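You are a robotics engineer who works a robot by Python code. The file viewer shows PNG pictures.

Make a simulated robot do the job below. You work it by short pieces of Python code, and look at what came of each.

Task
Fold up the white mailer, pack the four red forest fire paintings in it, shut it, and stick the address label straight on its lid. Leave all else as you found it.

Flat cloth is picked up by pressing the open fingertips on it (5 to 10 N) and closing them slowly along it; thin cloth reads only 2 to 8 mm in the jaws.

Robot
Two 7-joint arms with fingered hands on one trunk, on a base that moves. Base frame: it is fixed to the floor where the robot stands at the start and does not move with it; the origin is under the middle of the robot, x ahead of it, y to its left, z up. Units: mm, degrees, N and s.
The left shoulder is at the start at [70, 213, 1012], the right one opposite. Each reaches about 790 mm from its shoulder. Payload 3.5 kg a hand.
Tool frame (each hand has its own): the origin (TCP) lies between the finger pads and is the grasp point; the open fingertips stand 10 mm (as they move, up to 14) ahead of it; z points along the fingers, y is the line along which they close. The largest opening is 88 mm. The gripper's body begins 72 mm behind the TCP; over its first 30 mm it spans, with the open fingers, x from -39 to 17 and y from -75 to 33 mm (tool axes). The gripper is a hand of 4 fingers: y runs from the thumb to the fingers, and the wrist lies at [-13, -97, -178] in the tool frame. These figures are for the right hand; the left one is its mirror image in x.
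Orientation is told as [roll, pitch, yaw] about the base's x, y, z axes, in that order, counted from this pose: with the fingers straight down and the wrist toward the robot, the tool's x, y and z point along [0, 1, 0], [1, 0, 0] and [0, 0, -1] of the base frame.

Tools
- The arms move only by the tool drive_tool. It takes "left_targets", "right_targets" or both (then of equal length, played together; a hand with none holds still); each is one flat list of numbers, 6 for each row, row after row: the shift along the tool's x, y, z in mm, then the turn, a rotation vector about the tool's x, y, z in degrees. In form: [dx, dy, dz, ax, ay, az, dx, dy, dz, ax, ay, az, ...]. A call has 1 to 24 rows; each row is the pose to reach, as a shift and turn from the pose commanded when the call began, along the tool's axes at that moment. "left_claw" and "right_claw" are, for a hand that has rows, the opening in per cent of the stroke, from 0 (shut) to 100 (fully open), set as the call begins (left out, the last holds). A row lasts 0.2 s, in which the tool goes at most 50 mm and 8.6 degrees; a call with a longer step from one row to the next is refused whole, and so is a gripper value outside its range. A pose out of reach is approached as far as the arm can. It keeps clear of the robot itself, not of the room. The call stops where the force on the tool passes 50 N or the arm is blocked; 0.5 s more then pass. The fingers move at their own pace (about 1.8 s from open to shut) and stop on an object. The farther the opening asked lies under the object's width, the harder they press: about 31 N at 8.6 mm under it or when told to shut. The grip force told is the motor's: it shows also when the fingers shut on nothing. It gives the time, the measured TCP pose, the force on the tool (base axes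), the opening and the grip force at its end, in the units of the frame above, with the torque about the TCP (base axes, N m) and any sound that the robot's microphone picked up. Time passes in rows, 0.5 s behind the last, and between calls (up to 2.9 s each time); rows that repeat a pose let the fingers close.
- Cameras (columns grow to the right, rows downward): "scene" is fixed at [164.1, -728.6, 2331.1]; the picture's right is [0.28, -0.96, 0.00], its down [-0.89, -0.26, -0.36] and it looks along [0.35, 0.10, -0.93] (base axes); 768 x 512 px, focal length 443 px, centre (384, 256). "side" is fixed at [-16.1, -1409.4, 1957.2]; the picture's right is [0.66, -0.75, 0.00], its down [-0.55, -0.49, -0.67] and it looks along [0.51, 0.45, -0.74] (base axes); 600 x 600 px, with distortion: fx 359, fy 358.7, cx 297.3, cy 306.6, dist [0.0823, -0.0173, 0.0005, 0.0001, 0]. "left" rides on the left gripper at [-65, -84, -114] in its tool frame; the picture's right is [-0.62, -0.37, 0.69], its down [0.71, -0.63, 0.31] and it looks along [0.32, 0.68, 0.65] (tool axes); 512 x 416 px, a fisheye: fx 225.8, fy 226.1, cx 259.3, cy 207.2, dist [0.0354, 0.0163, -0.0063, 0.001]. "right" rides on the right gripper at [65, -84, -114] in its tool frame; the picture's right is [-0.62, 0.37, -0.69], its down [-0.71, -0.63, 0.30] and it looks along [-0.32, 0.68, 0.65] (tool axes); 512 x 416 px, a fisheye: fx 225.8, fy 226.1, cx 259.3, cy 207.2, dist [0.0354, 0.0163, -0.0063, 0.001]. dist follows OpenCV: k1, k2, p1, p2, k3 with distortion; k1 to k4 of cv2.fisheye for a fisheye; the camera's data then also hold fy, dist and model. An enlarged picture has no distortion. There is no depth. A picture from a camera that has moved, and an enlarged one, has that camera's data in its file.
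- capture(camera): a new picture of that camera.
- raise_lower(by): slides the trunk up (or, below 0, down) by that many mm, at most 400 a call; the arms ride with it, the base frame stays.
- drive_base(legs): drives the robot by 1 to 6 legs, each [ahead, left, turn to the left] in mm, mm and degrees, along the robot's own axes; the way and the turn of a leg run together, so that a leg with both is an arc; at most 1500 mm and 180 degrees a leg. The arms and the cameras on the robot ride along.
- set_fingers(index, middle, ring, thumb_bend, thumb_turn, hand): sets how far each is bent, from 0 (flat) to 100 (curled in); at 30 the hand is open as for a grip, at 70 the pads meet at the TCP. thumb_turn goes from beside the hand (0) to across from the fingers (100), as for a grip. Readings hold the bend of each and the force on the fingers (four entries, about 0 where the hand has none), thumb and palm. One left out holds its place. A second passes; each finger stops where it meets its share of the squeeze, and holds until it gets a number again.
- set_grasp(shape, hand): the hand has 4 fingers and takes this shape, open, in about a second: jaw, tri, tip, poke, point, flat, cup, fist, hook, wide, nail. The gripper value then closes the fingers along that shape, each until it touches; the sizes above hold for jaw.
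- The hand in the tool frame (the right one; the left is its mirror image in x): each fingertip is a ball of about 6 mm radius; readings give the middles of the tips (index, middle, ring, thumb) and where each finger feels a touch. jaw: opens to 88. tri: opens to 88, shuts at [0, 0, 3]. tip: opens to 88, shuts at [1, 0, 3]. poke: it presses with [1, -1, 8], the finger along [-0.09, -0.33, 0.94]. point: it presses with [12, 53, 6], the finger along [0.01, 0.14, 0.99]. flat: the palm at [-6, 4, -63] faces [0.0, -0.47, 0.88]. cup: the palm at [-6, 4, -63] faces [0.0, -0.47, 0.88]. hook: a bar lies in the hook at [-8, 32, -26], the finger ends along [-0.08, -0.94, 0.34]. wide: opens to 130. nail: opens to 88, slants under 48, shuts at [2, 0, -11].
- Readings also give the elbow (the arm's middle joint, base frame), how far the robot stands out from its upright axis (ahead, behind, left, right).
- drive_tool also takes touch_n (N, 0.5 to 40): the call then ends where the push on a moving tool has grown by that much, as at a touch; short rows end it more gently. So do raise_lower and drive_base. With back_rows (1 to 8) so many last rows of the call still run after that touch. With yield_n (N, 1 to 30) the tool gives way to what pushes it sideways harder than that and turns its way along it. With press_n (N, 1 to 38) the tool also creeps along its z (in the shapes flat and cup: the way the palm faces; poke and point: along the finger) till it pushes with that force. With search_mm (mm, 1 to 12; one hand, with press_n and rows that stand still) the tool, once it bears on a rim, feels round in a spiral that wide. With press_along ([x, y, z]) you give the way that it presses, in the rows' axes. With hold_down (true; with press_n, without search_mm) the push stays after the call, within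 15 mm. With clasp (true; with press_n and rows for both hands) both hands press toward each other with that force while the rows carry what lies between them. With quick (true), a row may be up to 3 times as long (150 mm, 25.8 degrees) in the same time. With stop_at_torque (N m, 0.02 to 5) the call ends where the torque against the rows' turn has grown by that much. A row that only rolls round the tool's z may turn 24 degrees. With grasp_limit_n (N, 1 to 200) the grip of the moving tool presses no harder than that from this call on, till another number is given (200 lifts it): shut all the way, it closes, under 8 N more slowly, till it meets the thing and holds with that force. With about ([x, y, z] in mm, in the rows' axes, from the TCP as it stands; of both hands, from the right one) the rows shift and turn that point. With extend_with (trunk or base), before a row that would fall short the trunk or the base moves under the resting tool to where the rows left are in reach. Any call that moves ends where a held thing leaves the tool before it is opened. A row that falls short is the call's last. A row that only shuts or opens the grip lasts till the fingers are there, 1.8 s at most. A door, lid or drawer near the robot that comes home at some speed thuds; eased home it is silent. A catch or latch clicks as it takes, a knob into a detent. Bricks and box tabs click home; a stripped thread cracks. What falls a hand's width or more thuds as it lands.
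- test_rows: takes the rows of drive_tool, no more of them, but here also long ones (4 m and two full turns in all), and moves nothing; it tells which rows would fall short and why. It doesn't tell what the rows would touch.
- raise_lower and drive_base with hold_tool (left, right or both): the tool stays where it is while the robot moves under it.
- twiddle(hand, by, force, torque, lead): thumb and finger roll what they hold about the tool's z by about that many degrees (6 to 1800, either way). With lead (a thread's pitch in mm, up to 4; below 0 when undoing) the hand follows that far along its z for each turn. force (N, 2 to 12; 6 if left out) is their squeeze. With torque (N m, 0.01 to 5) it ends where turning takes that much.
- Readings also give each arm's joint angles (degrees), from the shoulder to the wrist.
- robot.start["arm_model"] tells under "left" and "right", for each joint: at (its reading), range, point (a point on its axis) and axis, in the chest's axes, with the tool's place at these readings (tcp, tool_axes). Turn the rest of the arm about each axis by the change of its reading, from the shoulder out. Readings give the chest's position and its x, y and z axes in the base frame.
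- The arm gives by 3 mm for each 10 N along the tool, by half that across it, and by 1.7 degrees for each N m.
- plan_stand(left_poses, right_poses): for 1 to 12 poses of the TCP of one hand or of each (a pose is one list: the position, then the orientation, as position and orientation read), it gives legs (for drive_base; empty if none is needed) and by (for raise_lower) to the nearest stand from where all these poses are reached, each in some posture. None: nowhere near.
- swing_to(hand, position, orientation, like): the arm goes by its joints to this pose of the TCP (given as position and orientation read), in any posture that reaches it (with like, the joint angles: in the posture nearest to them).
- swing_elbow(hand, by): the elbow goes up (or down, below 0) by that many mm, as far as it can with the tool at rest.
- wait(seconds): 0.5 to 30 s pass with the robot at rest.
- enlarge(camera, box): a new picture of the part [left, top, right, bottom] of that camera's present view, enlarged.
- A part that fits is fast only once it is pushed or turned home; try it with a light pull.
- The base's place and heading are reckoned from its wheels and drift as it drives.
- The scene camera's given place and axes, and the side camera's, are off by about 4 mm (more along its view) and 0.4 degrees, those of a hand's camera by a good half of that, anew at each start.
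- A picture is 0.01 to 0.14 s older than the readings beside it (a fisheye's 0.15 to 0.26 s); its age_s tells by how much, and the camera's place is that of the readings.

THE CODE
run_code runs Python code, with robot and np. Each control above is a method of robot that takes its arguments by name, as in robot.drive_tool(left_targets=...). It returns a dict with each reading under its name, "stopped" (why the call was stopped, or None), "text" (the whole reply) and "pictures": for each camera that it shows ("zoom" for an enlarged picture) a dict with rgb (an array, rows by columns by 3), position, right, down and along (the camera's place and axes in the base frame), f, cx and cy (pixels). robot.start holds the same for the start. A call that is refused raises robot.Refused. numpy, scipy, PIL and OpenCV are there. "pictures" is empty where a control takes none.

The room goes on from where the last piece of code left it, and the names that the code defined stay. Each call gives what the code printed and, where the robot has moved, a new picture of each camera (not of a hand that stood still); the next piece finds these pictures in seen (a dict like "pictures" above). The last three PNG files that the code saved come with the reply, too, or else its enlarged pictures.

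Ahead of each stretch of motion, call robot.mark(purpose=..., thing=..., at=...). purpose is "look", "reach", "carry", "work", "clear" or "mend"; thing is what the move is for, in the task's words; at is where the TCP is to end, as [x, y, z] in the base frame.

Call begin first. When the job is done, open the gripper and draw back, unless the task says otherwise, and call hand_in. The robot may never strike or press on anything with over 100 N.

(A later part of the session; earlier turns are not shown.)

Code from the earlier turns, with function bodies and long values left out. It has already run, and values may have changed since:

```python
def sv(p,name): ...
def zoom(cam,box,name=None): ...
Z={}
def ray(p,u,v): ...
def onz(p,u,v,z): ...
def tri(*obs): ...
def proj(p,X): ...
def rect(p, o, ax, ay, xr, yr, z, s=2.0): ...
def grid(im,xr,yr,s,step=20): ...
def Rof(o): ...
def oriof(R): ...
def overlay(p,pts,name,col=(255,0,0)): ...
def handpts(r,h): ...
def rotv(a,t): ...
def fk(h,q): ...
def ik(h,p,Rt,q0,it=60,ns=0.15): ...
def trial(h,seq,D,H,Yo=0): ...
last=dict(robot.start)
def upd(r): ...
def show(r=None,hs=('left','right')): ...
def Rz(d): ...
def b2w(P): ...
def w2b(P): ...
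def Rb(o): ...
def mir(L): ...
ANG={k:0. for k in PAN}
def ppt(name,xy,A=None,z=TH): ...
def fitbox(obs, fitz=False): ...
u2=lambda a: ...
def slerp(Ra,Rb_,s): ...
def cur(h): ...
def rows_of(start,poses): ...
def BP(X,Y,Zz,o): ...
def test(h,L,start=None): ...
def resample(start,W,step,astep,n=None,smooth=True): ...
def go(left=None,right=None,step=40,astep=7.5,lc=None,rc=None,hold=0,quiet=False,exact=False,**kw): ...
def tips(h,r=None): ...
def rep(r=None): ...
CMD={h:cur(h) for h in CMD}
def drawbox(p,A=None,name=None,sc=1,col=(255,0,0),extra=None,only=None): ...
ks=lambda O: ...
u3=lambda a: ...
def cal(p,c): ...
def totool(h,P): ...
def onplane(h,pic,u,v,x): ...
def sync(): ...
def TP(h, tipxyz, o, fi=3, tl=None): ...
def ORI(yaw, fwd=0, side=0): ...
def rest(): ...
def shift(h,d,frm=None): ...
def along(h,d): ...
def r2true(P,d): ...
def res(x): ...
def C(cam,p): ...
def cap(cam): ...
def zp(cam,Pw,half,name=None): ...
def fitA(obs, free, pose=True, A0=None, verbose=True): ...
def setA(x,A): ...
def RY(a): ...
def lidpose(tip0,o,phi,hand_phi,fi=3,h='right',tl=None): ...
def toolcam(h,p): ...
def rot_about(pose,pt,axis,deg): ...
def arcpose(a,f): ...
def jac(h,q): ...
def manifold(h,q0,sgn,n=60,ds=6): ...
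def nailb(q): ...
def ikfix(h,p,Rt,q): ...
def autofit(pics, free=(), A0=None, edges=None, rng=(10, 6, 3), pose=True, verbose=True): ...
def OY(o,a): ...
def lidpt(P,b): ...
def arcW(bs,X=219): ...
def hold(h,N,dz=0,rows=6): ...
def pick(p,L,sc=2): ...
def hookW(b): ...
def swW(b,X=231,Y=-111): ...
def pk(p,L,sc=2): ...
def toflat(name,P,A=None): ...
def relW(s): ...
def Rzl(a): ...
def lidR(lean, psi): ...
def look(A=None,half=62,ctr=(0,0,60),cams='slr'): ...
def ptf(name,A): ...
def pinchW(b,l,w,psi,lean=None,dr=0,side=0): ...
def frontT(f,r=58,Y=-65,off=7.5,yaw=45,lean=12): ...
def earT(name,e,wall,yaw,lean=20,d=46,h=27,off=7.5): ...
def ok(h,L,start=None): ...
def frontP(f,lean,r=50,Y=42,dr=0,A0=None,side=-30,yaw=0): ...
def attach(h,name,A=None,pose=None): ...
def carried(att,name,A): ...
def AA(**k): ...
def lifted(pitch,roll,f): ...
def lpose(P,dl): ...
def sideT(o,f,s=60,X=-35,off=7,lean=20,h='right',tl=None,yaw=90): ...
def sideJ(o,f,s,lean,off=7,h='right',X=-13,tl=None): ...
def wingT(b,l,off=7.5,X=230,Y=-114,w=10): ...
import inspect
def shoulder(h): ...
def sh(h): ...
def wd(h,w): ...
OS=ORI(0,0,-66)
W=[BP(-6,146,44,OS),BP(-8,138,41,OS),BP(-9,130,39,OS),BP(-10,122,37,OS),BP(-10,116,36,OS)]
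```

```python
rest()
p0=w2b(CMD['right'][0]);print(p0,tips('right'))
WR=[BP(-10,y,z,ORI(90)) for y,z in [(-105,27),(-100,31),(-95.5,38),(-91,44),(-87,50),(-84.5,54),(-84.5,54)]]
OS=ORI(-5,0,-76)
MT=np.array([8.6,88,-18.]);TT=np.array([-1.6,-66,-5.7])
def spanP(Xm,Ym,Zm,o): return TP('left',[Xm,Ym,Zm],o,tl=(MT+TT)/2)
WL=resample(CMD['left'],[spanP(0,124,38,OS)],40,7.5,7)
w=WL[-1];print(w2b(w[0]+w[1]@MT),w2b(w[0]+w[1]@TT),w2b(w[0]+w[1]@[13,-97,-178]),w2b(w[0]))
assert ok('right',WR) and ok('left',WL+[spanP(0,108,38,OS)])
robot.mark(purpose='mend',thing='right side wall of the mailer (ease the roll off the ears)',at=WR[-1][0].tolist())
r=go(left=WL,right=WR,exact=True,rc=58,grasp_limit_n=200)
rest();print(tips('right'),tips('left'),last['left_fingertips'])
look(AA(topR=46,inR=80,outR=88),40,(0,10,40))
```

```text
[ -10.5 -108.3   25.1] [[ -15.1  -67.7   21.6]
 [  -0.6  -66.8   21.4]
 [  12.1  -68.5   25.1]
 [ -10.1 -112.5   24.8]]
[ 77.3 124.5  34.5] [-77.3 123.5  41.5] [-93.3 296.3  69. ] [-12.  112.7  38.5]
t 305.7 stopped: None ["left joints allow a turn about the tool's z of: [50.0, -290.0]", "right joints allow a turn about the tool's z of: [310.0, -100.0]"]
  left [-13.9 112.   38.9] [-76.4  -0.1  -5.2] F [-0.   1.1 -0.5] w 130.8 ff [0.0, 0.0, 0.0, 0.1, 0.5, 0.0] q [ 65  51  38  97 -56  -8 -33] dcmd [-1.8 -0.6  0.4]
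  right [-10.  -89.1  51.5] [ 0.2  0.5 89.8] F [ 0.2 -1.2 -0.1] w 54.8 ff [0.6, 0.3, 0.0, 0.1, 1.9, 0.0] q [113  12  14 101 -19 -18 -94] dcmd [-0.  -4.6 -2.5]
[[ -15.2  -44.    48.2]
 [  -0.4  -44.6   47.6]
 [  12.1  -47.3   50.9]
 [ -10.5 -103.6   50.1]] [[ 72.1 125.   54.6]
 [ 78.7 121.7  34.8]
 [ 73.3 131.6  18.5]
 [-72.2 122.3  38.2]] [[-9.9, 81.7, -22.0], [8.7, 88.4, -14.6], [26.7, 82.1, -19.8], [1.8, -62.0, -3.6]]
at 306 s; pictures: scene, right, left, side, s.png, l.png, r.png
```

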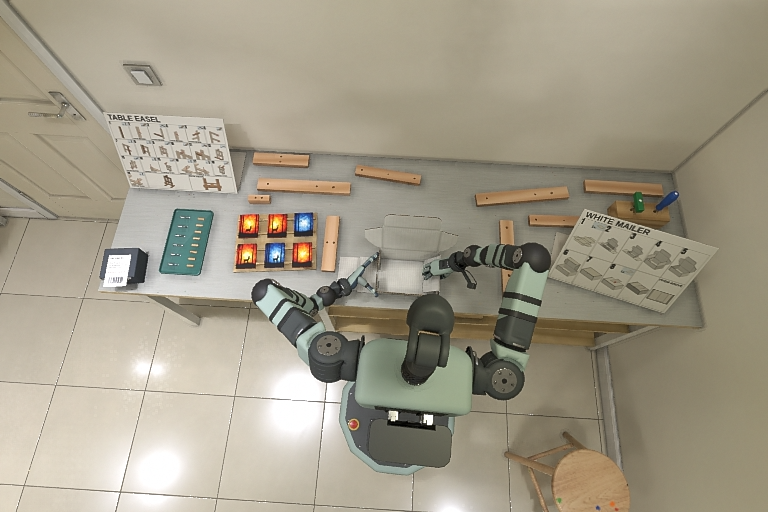

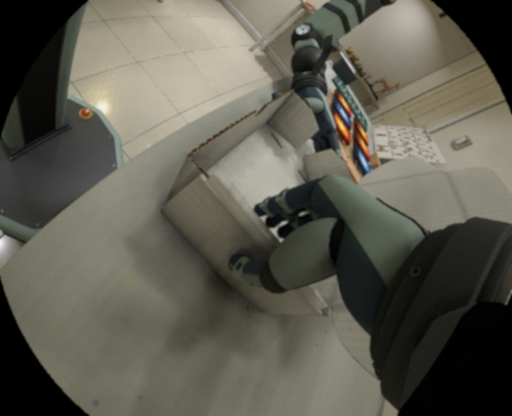

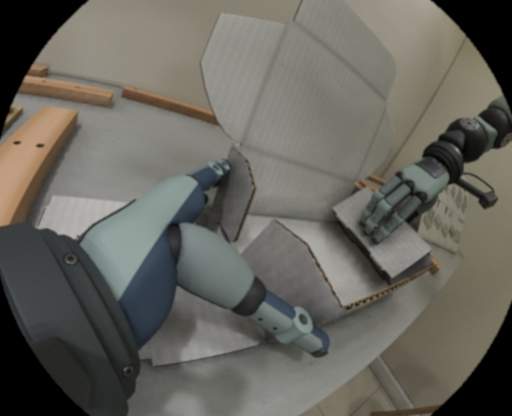

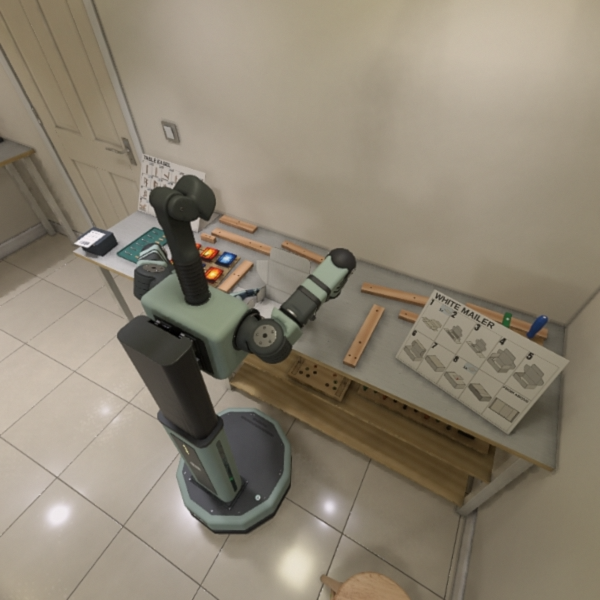

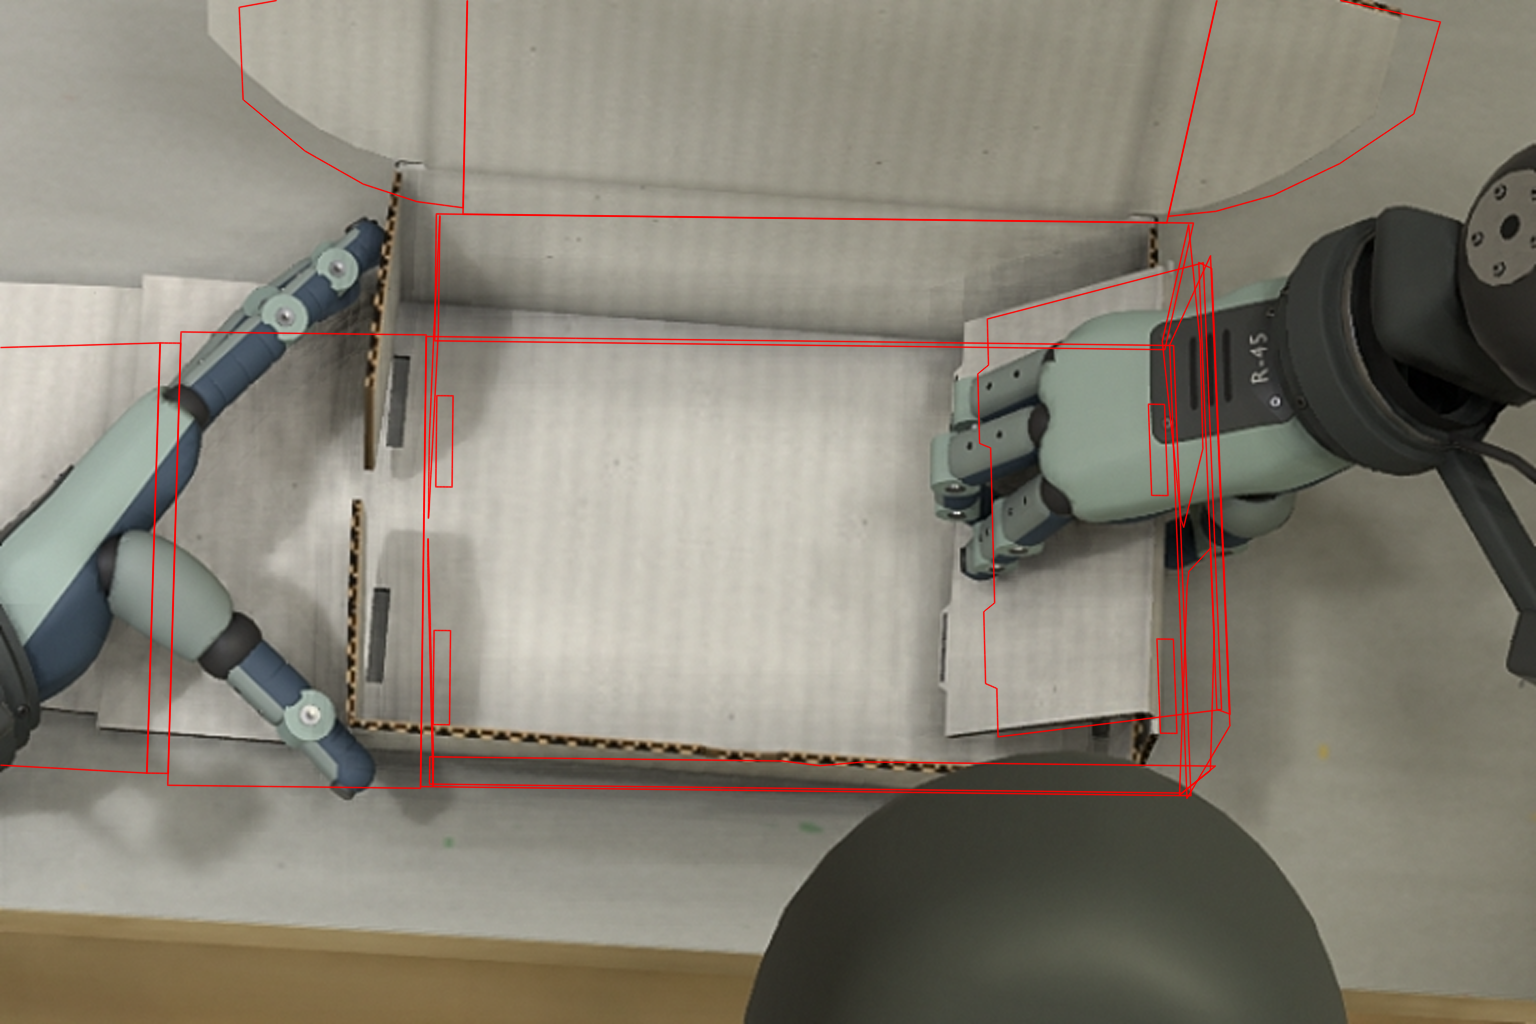

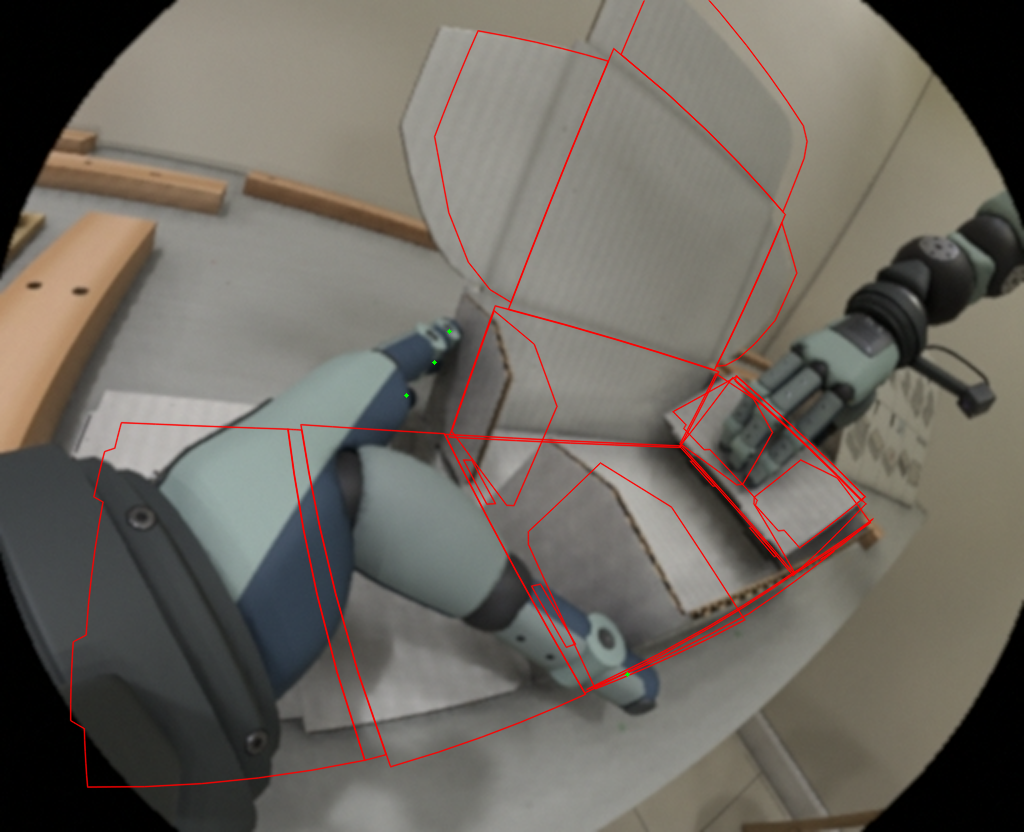

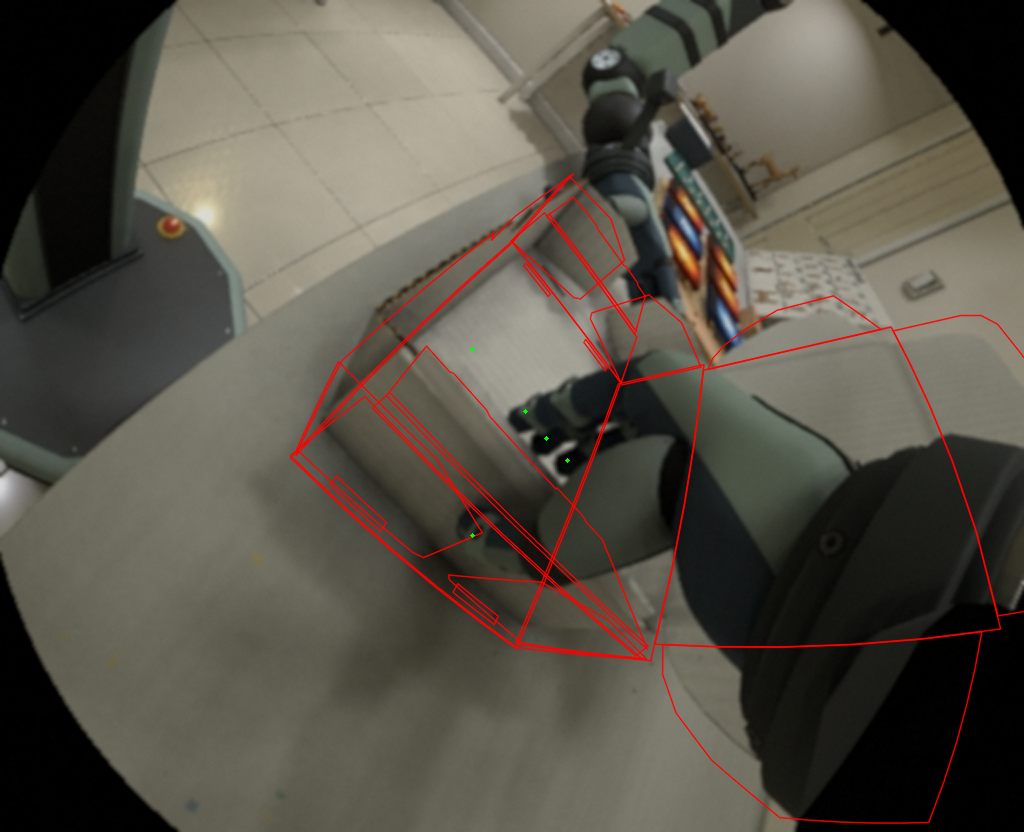

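```python
obs=pk(Z['s'],[(398,401,'bottom',(35.2,102)),(378,635,'bottom',(-35.2,102)),(144,276,'outL',(67.5,177.9)),(98,728,'outL',(-67.5,177.9)),(398,163,'back',(135.5,105)),(350,722,'front',(-135.5,105)),(1143,776,'front',(-135.5,-105)),(747,757,'front',(-125.2,0)),(1156,217,'back',(135.5,-105)),(1400,14,'wingR',(238,-157.2)),(965,322,'inR',(61.1,-251.4)),(947,736,'inR',(-61.1,-251.4)),(1155,713,'outR',(-67.5,-177.9)),(1171,262,'outR',(67.5,-177.9)),(371,468,'beL',(117.3,167.6)),(357,501,'feL',(-117.3,167.6))])
obs=[o for i,o in enumerate(obs) if i not in (6,14,15)]
obs+=pk(Z['l'],[(688,615,'front',(-135.5,105)),(441,27,'wingL',(238,157.2)),(788,557,'inR',(-61.1,-251.4)),(668,416,'inR',(61.1,-251.4))])
obs+=pk(Z['r'],[(378,308,'front',(-135.5,-105)),(325,428,'outR',(-67.5,-107.5))])
x,A1=fitA(obs,['front','back','lid','outR','inR','roll','pitch','dz'],A0=AA(topR=46,inR=75,outR=88),pose=True)
x,A1=fitA(obs,['front','back','lid','outR','inR'],A0=AA(topR=46,inR=75,outR=88),pose=True)
setA(x,A1);print(tips('left'),tips('right'))
print(w2b(onz(Z['s'],350/2,770/2,799.8+39)),w2b(onz(Z['s'],368/2,238/2,799.8+54)))
print(last['text'])
```

```text
pose [ 688.7 -694.8   11.4] angles {'front': 77.2, 'back': 77.0, 'lid': 1.2, 'outR': 87.3, 'inR': 88.2, 'roll': -0.2, 'pitch': -0.2, 'dz': 1.2} 
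res [ 0.1  0.   0.4  0.2  0.2  0.4  0.5 -0.4  0.3  0.3  0.7  0.9 -1.1 -0.4 -0.4 -0.2  0.5  0.1  0.2 -0.4  0.2  0.   0.8  4.5  0.2 -0.6  0.1 -1.6 -1.3 -1.2 -2.8 -0.6 -3.7 -0.5 -0.3 -0.6 -1.8 -4.3]
pose [ 689.  -694.5   11.4] angles {'front': 76.8, 'back': 77.0, 'lid': 1.4, 'outR': 87.0, 'inR': 87.9} 
res [-0.1  0.1  0.2  0.2 -0.1  0.5  0.4 -0.5  0.3  0.2  0.8  1.  -1.1 -0.3 -0.7 -0.2  0.5  0.4 -0.1 -0.5  0.1 -0.3  1.2  4.3  0.5 -0.6 -0.3 -1.3 -1.5 -0.2 -3.6 -0.6 -4.6  0.  -0.9  0.2 -1.9 -3.7]
[[ 59.7 113.3  54.6]
 [ 66.4 110.4  34.8]
 [ 60.4 119.9  18.5]
 [-84.2 101.6  38.2]] [[ -17.   -60.8   48.2]
 [  -2.2  -60.5   47.6]
 [  10.5  -62.4   50.9]
 [  -8.5 -120.    50.1]]
[-85.7 105.7  39. ] [ 64.1 112.4  54. ]
clock: 305.7
left_position: [645.3, -606.4, 838.7]
left_orientation: [-76.4, -0.1, 9.8]
left_contact_force: [-0.3, 1.1, -0.5]
left_torque: [0.03, 0.0, 0.0]
left_width: 130.8
left_gripper_force: 0.0
left_shape: fingers
left_bend: [0.0, 1.0, 1.0, 12.0, 97.0]
left_finger forces: [0.0, 0.0, 0.0, 0.1, 0.5, 0.0]
left_fingertips: [[-9.9, 81.7, -22.0], [8.7, 88.4, -14.6], [26.7, 82.1, -19.8], [1.8, -62.0, -3.6]]
left_touch: [-, -, -, [0.0, -57.2, -2.3]]
left_joint angles: [65.2, 50.7, 37.5, 96.6, -56.4, -8.5, -32.7]
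left_elbow: [421.1, -333.3, 1091.7]
right_position: [701.1, -799.7, 851.3]
right_orientation: [0.2, 0.5, 104.8]
right_contact_force: [0.5, -1.1, -0.1]
right_torque: [0.06, -0.02, -0.03]
right_width: 54.8
right_gripper_force: 8.4
right_shape: jaw
right_bend: [35.0, 37.0, 40.0, 60.0, 100.0]
right_finger forces: [0.6, 0.3, 0.0, 0.1, 1.9, 0.0]
right_fingertips: [[5.1, 43.0, 2.8], [-9.7, 42.4, 3.3], [-22.2, 39.8, 0.0], [0.1, -16.6, 1.4]]
right_touch: [[4.8, 39.7, 7.7], [-8.8, 38.5, 7.8], -, [0.3, -10.9, 2.1]]
right_joint angles: [113.3, 12.5, 14.0, 101.2, -19.2, -18.3, -94.2]
right_elbow: [647.5, -1001.6, 1287.6]
left joints allow a turn about the tool's z of: [50.0, -290.0]
right joints allow a turn about the tool's z of: [310.0, -100.0]
trunk travel left (down, up): [-763.0, 77.0]
robot x, y, heading: [262.0, -799.1, 10.2]
stands out: [511.0, 265.0, 508.0, 330.0]
chest position: [263.9, -797.8, 1197.9]
chest axes: [[0.984, 0.1783, -0.0031], [-0.1783, 0.984, -0.0007], [0.003, 0.0013, 1.0]]
at 306 s; pictures: none, as the robot has not moved
```

```python
rest()
MT=np.array([8.7,88.4,-14.6]);IT=np.array([-9.9,81.7,-22.0])
p,R=CMD['left']
mt,it=w2b(p+R@TT),w2b(p+R@IT);print(mt,it,w2b(p+R@MT))
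offL=np.r_[((np.array([-85.7,105.7])-mt[:2])+(np.array([64.1,112.4])-it[:2]))/2,0];print(offL)
OS=ORI(-3.5,0,-74)
def spanP(Xm,Ym,Zm,o): return TP('left',np.array([Xm,Ym,Zm])-offL,o,tl=(MT+TT)/2)
W=[spanP(-6,113,35,OS),spanP(-1,114.5,32,OS),spanP(-0.3,113,31.5,OS)]
W2=[spanP(-0.3,y,31.5,OS) for y in (111,109,107,105,103,101)]
w=W2[0];print(w2b(w[0]+w[1]@MT)+offL,w2b(w[0]+w[1]@TT)+offL,w2b(w[0]+w[1]@IT)+offL,w2b(w[0]+w[1]@[26.7,82.1,-19.8]),w2b(w[0]+w[1]@[39,0,-72]))
assert ok('left',W+W2)
robot.mark(purpose='work',thing='front and back walls of the mailer (stand them upright)',at=W2[1][0].tolist())
r=go(left=W+W2,exact=True,touch_n=2.5)
rest();print(tips('left'),last['left_bend'],last.get('left_touch'))
look(None,40,(0,10,40),cams='sl')
```

```text
[-88.2 102.8  41.9] [ 59.7 113.4  54.5] [ 66.5 110.5  34.7]
[3.4 0.9 0. ]
[ 77.1 112.   27.8] [-77.7 110.   35.2] [ 70.5 114.4  47.7] [ 68.  121.4  11.9] [-10.7 179.8  14.5]
t 307.5 stopped: stopped in row 4 (right hand): the held thing left the tool; the commanded pose is now the measured one ["left joints allow a turn about the tool's z of: [50.0, -290.0]", 'stopped in row 4 (right hand): the held thing left the tool; the commanded pose is now the measured one']
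  left [-17.  101.8  33.7] [-74.3   0.2  -3.5] F [-0.1 -0.1 -0.6] w 133.9 ff [0.0, 0.0, 0.1, 0.0, 0.0, 0.1] q [ 67  51  36  94 -54 -10 -31] dcmd [0. 0. 0.]
  right [  -9.  -105.3   51.6] [ 0.2  0.5 93.4] F [-0.4  0.5  1.3] w 48.6 ff [0.0, 0.8, 0.0, 0.0, 0.3, 0.0] q [113  12  14 101 -19 -18 -94] dcmd [ 0.4 -1.9  0.3]
[[ 64.3 115.6  48.3]
 [ 71.3 114.8  28.5]
 [ 65.1 123.4  12.5]
 [-83.9 112.   36.7]] [0.0, 0.0, 1.0, 11.0, 100.0] [None, None, None, [0.0, -57.2, -2.3]]
at 308 s; pictures: scene, left, side, s.png, l.png
```

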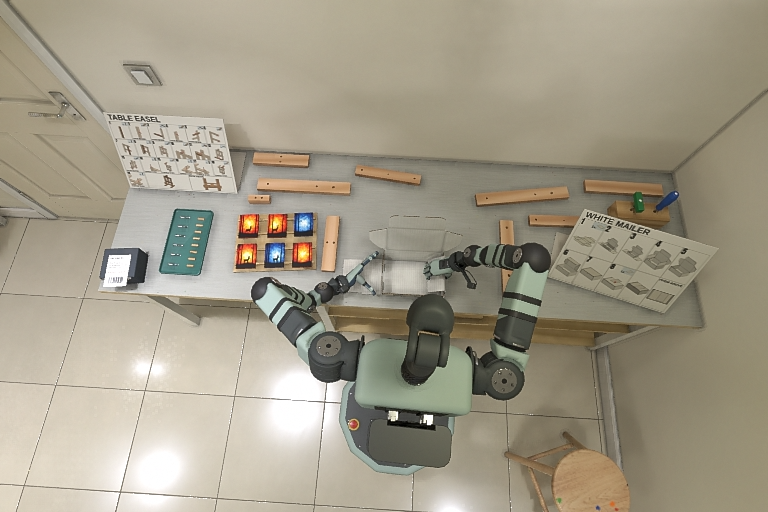

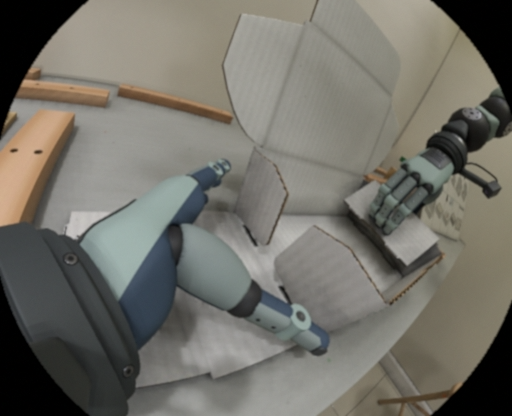

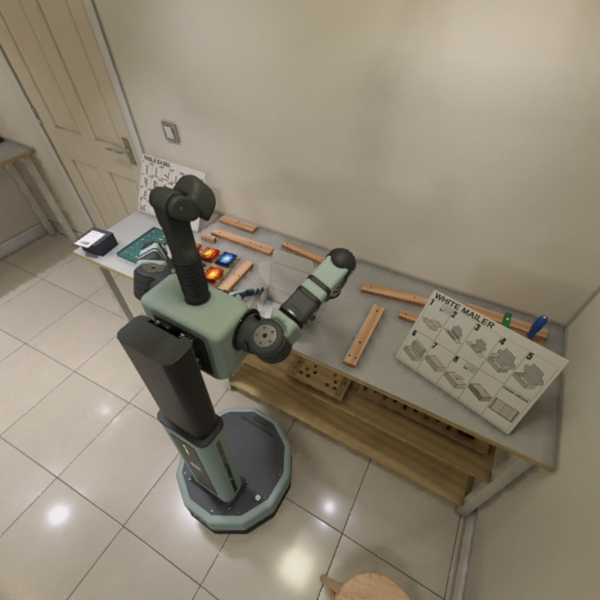

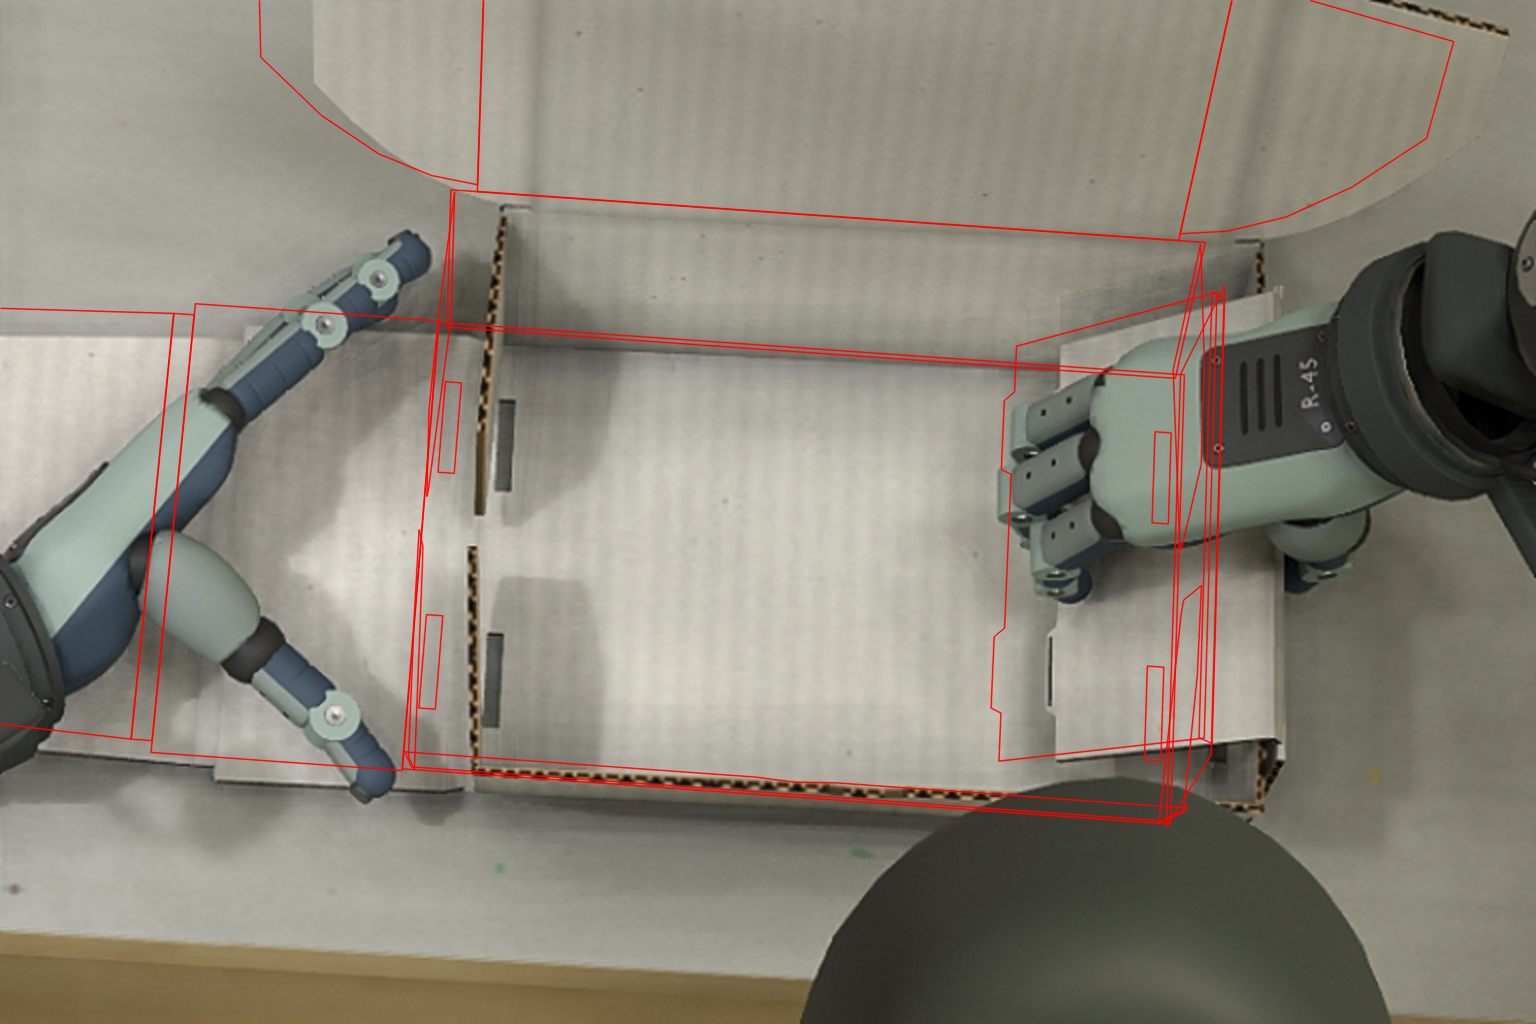

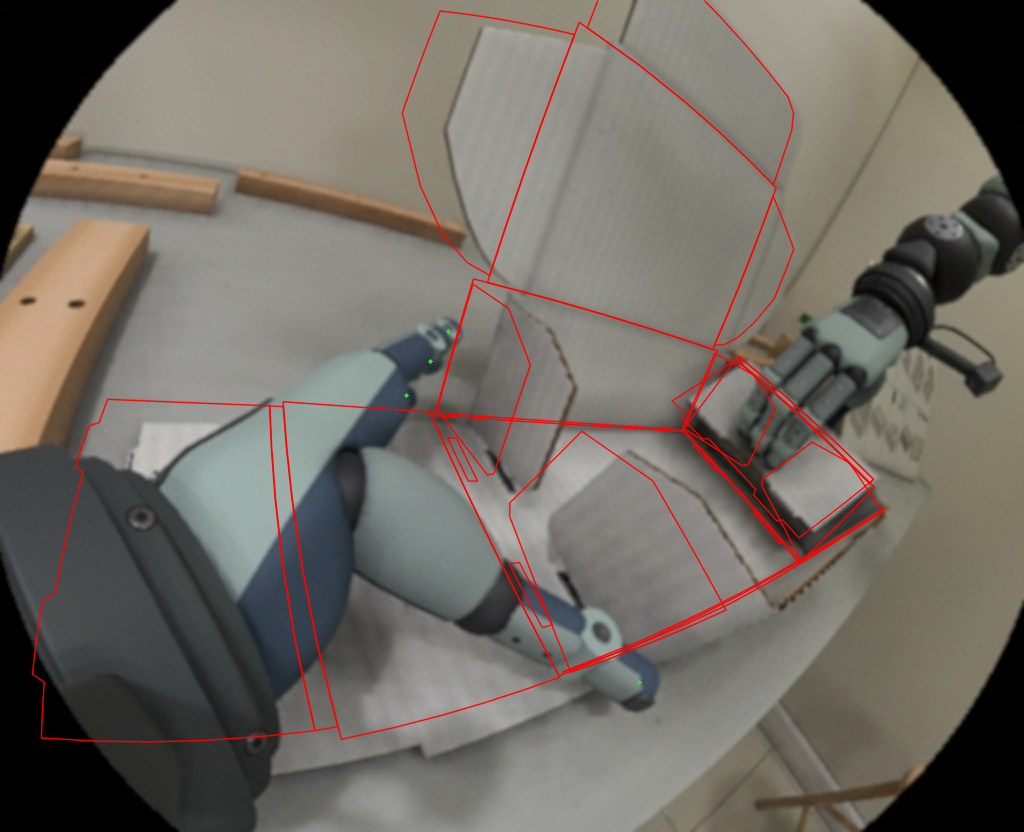

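```python
obs=pk(Z['s'],[(505,446,'bottom',(35.2,102)),(494,680,'bottom',(-35.2,102)),(247,326,'outL',(67.5,177.9)),(214,780,'outL',(-67.5,177.9)),(503,208,'back',(135.5,105)),(475,771,'front',(-135.5,105)),(1262,810,'front',(-135.5,-105)),(868,795,'front',(-125.2,0)),(1262,241,'back',(135.5,-105)),(1508,34,'wingR',(238,-157.2)),(1060,346,'inR',(61.1,-251.4)),(1057,761,'inR',(-61.1,-251.4)),(1283,760,'outR',(-67.5,-177.9)),(1281,289,'outR',(67.5,-177.9))])
obs+=pk(Z['l'],[(780,607,'front',(-135.5,105)),(483,28,'wingL',(238,157.2)),(810,551,'inR',(-61.1,-251.4)),(688,410,'inR',(61.1,-251.4))])
x,A1=fitA(obs,['front','back','lid','outR','inR'],A0=AA(topR=46,inR=80,outR=86),pose=True)
setA(x,A1);print(tips('left'),tips('right'))
th,ix=w2b(onz(Z['s'],374/2,776/2,799.8+37)),w2b(onz(Z['s'],410/2,253/2,799.8+48));print(th,ix)
print(last['right_fingertips'],last['right_gripper_force'],last['left_fingertips'])
p,R=CMD['left'];print(w2b(p+R@TT),w2b(p+R@IT),w2b(p+R@MT))
```

```text
pose [ 690.1 -712.2   12.8] angles {'front': 76.7, 'back': 76.1, 'lid': 2.2, 'outR': 87.6, 'inR': 85.4} 
res [  0.3   0.3  -0.    0.7   0.3   0.9   0.8  -0.1   0.6  -0.4   0.2   1.   -0.2   0.7  -0.6   0.2  -0.3   0.4   0.6   0.6   1.4   1.3   0.7   1.6  -1.   -0.5  -0.7  -0.1  -1.2  -2.3  -2.6  -0.9   0.2
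 -11.9  -2.2  -6.3]
[[ 69.9 131.5  48.3]
 [ 76.9 130.5  28.5]
 [ 70.9 139.3  12.5]
 [-78.3 131.5  36.7]] [[ -14.5  -55.7   49. ]
 [  -1.6  -58.4   47.8]
 [  12.5  -52.6   50.7]
 [  -8.2 -117.7   48.6]]
[-74.5 133.   37. ] [ 75.1 131.2  48. ]
[[4.5, 30.0, 2.2], [-8.3, 26.9, 3.3], [-22.5, 32.2, 0.3], [0.4, -32.2, 3.2]] 0.1 [[-9.9, 81.7, -22.0], [9.0, 88.8, -16.3], [26.7, 82.1, -19.8], [-1.9, -65.9, -6.5]]
[-78.4 130.8  36.2] [ 69.9 131.5  48.3] [ 76.3 128.9  28.4]
at 308 s; pictures: none, as the robot has not moved
```

```python
offL=np.array([4.5,1.0,0]);MT=np.array([8.9,88.6,-15.5]);TT=np.array([-1.7,-66,-6.])
OS=ORI(-4.6,3.6,-70)
W=[spanP(0,124,29,ORI(-4.7,2,-72)),spanP(0,117,27,OS)]
W2=[spanP(0,y,26.5,OS) for y in (114,112,110,108,106,104,102,100)]
w=W2[1];print(w2b(w[0]+w[1]@MT)+offL,w2b(w[0]+w[1]@TT)+offL,w2b(w[0]+w[1]@IT)+offL,w2b(w[0]+w[1]@[26.7,82.1,-19.8]),w2b(w[0]+w[1]@[39,0,-72]),w2b(w[0]+w[1]@[13,-97,-178]))
assert ok('left',W+W2)
robot.mark(purpose='work',thing='front and back walls of the mailer (stand them upright)',at=W2[3][0].tolist())
r=go(left=W+W2,exact=True,touch_n=2.5)
rest();print(tips('left')+offL,last['left_bend'],last.get('left_touch'),last['right_fingertips'])
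look(None,40,(0,10,40),cams='sl')
```

```text
[ 77.6 112.1  28. ] [-77.6 111.9  25. ] [ 69.5 112.4  47.4] [ 68.4 121.6  12.4] [ -9.4 181.3  13.5] [-102.4  279.8   68. ]
t 310.4 stopped: stopped in row 10 (left hand): the force on the tool changed by as much as was asked; the commanded pose now lies on the row's line, as far along as the tool got ["left joints allow a turn about the tool's z of: [60.0, -290.0]", "stopped in row 10 (left hand): the force on the tool changed by as much as was asked; the commanded pose now lies on the row's line, as far along as the tool got"]
  left [-17.2  90.7  26.1] [-70.3  -3.5  -4.6] F [ 0.1  0.1 -1.2] w 137.3 ff [0.0, 0.5, 0.0, 0.0, 0.1, 0.0] q [ 66  47  36  97 -54  -4 -39] dcmd [0. 0. 0.]
  right [ -9.4 -86.6  50.8] [ 0.2  0.5 92. ] F [-0.9 -0.5  1. ] w 51.9 ff [0.3, 0.5, 0.0, 0.1, 1.5, 0.1] q [114  12  14 101 -19 -18 -94] dcmd [-0.5 -1.1 -0.6]
[[ 74.4 107.5  49. ]
 [ 80.2 105.   28.9]
 [ 73.6 114.2  12.3]
 [-76.8 103.8  25.3]] [0.0, 0.0, 1.0, 11.0, 100.0] [None, [5.4, 89.1, -13.0], None, None] [[5.3, 31.8, 2.8], [-8.3, 31.8, 3.5], [-22.5, 32.2, 0.3], [-0.3, -33.4, 2.4]]
at 311 s; pictures: scene, left, side, s.png, l.png
```

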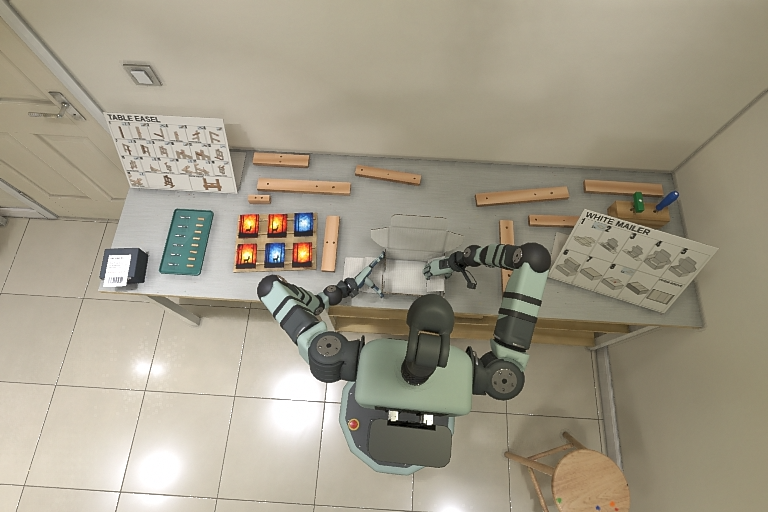

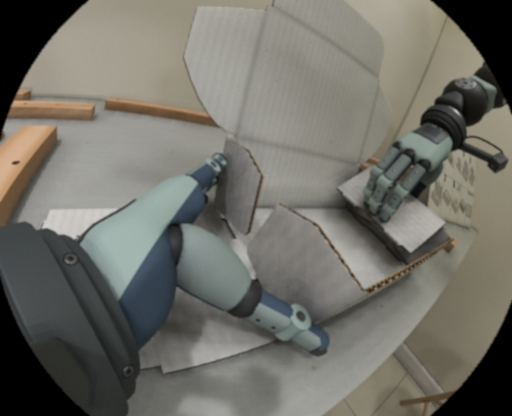

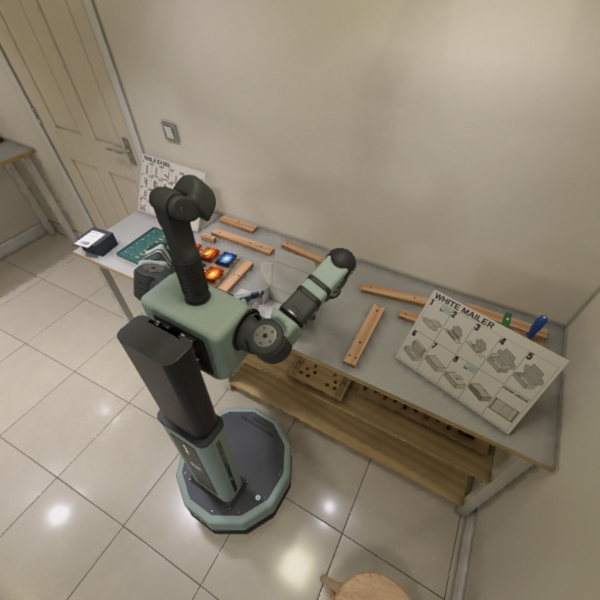

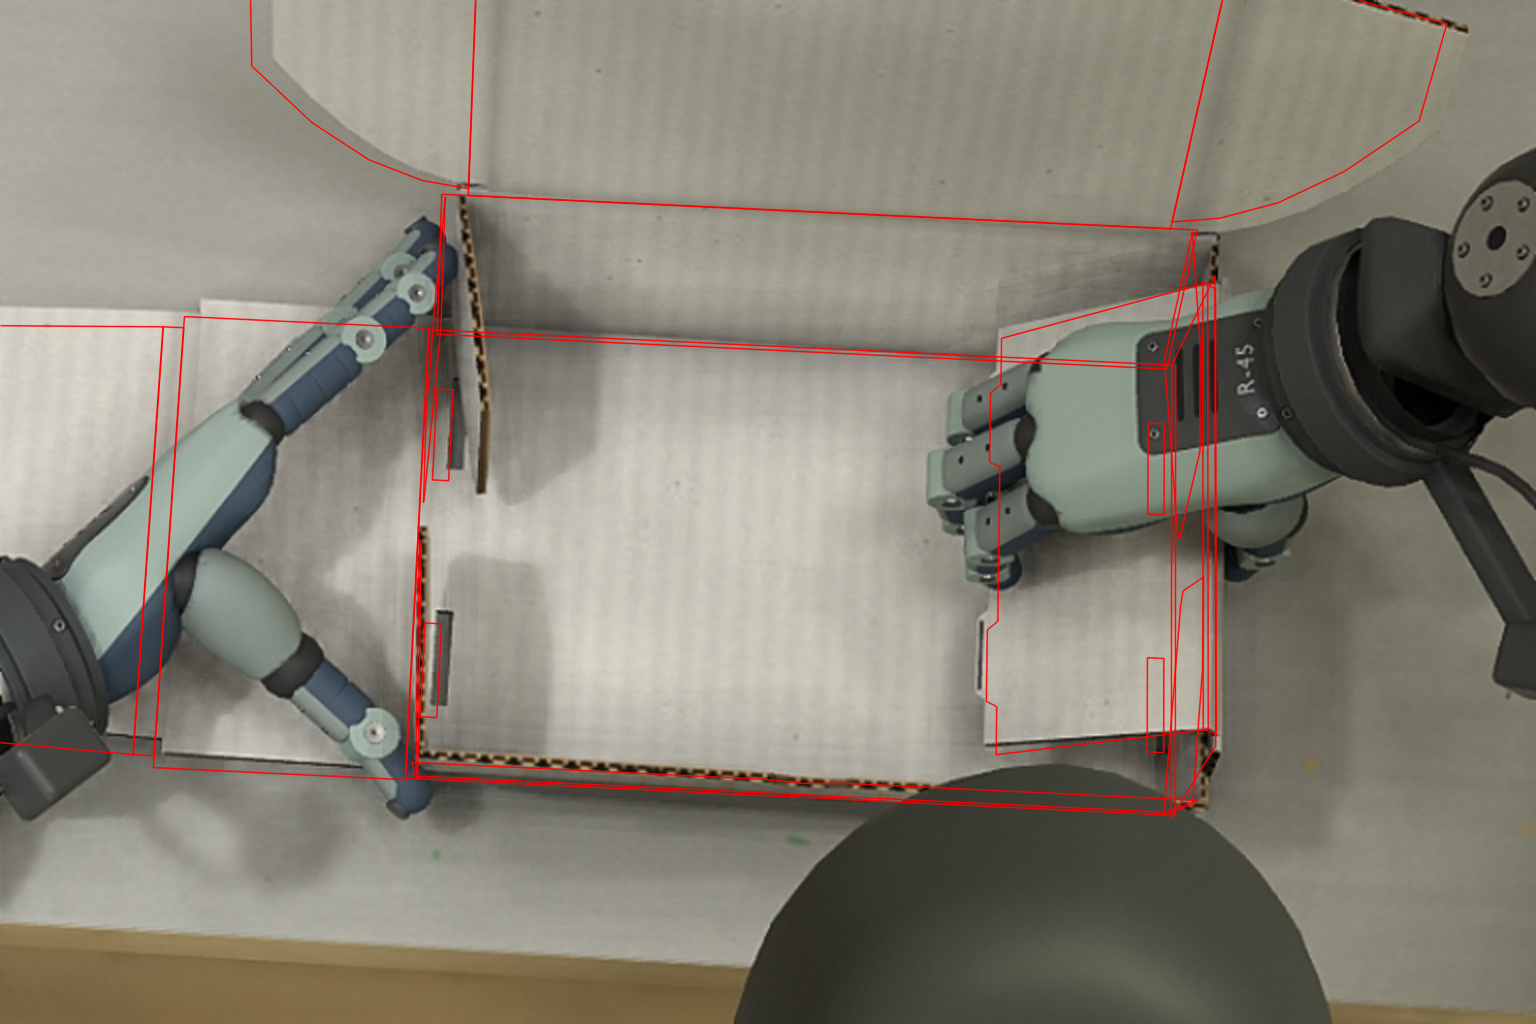

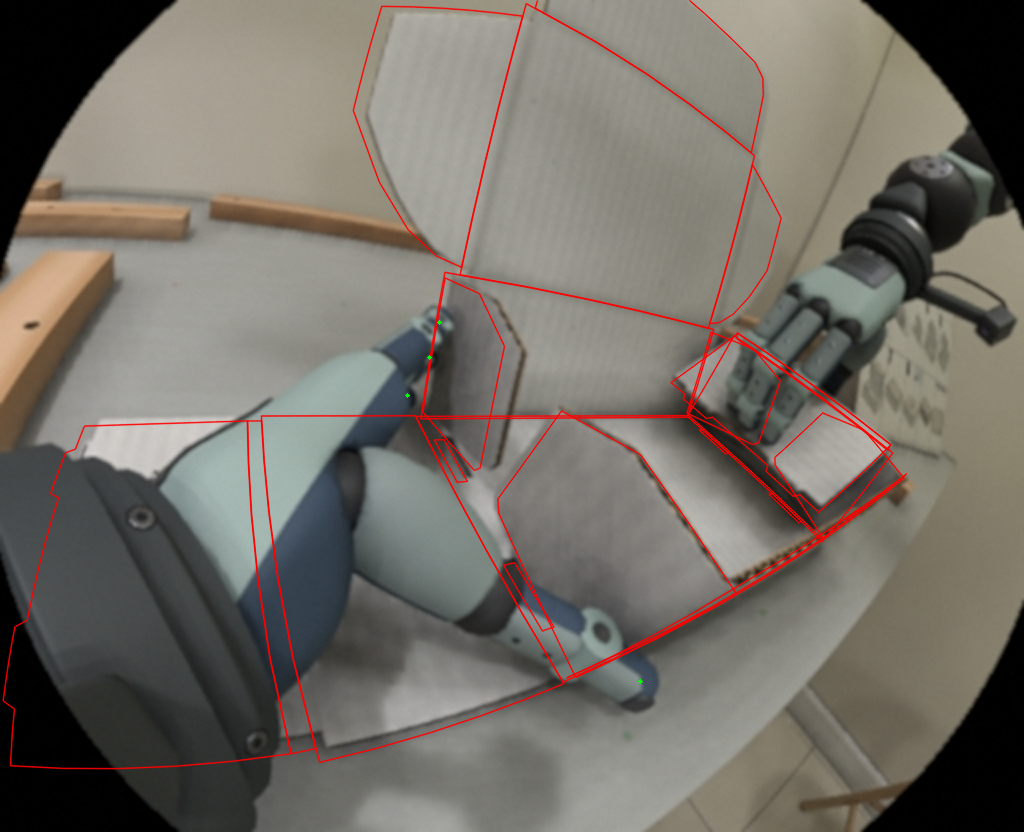

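```python
p1=zp('scene',b2w([70,110,40]),12,'a.png')
p2=zoom('left',[180,130,270,220],'b.png')
p3=zp('side',b2w([20,110,40]),25,'c.png')
print(last['left_fingertips'])
```

```text
[[-9.9, 85.8, -26.0], [8.6, 90.5, -17.1], [26.7, 82.1, -19.8], [-1.9, -65.9, -6.5]]
at 311 s; pictures: a.png, b.png, c.png
```

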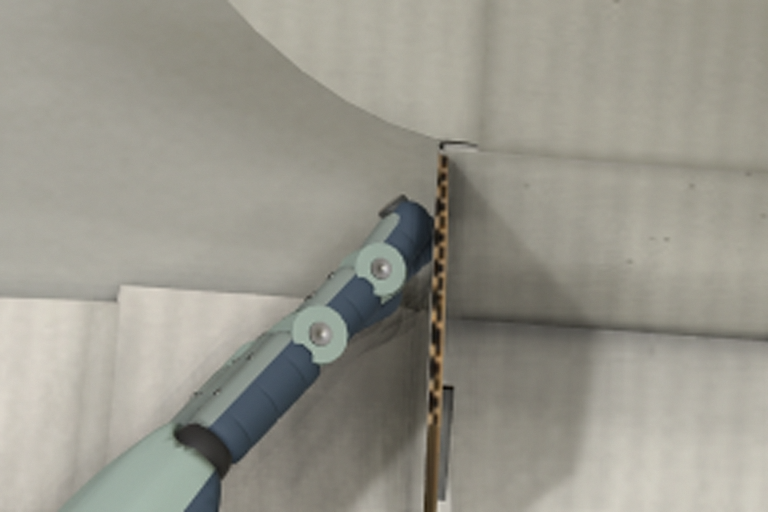

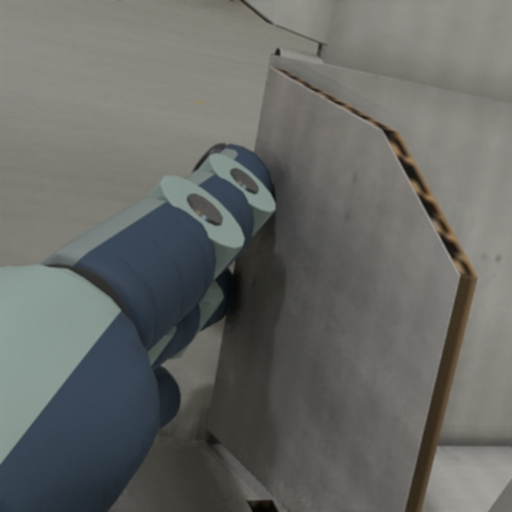

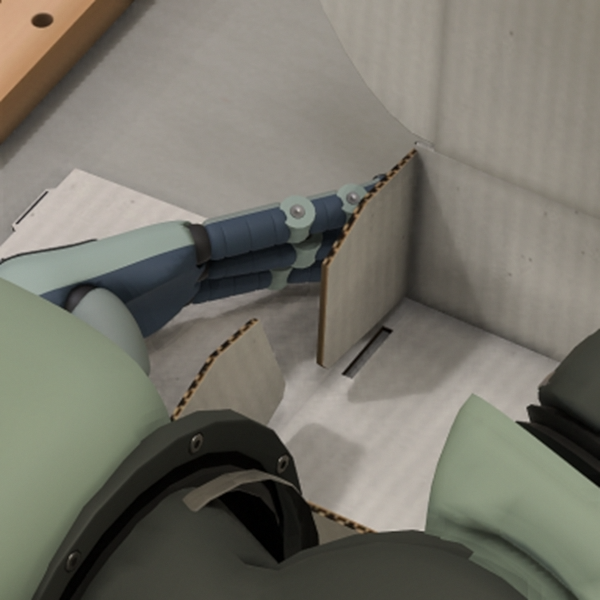

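```python
r=upd(robot.set_fingers(middle=9,thumb_bend=19,hand='left'));rep(r)
rest();print(tips('left')+offL,last['left_bend'],last['left_fingertips'],r.get('left_touch'))
look(AA(front=88,back=88),40,(0,10,40),cams='sl')
```

```text
t 312.7 stopped: None []
  left [-17.   90.3  25.7] [-70.3  -3.5  -4.7] F [0.  0.1 0.3] w 128.9 ff [0.1, 0.2, 0.1, 0.0, 0.1, 0.0] q [ 66  47  36  97 -54  -4 -39] dcmd [-1.  -1.9  0.2]
  right [ -9.3 -86.3  50.6] [ 0.2  0.5 92. ] F [ 0.3 -0.1 -0.7] w 49.2 ff [0.6, 0.4, 0.0, 0.0, 1.3, 0.1] q [113  12  14 101 -19 -18 -94] dcmd [ 0.3 -1.1 -1.6]
[[ 69.3 101.5  46.5]
 [ 69.1  96.1  25.6]
 [ 73.7 113.5  12.4]
 [-72.7 103.   19.6]] [0.0, 8.0, 1.0, 14.0, 100.0] [[-9.7, 80.9, -19.9], [8.1, 79.8, -7.7], [26.7, 82.1, -19.8], [3.6, -62.2, -4.2]] None
at 314 s; pictures: scene, left, side, s.png, l.png
```

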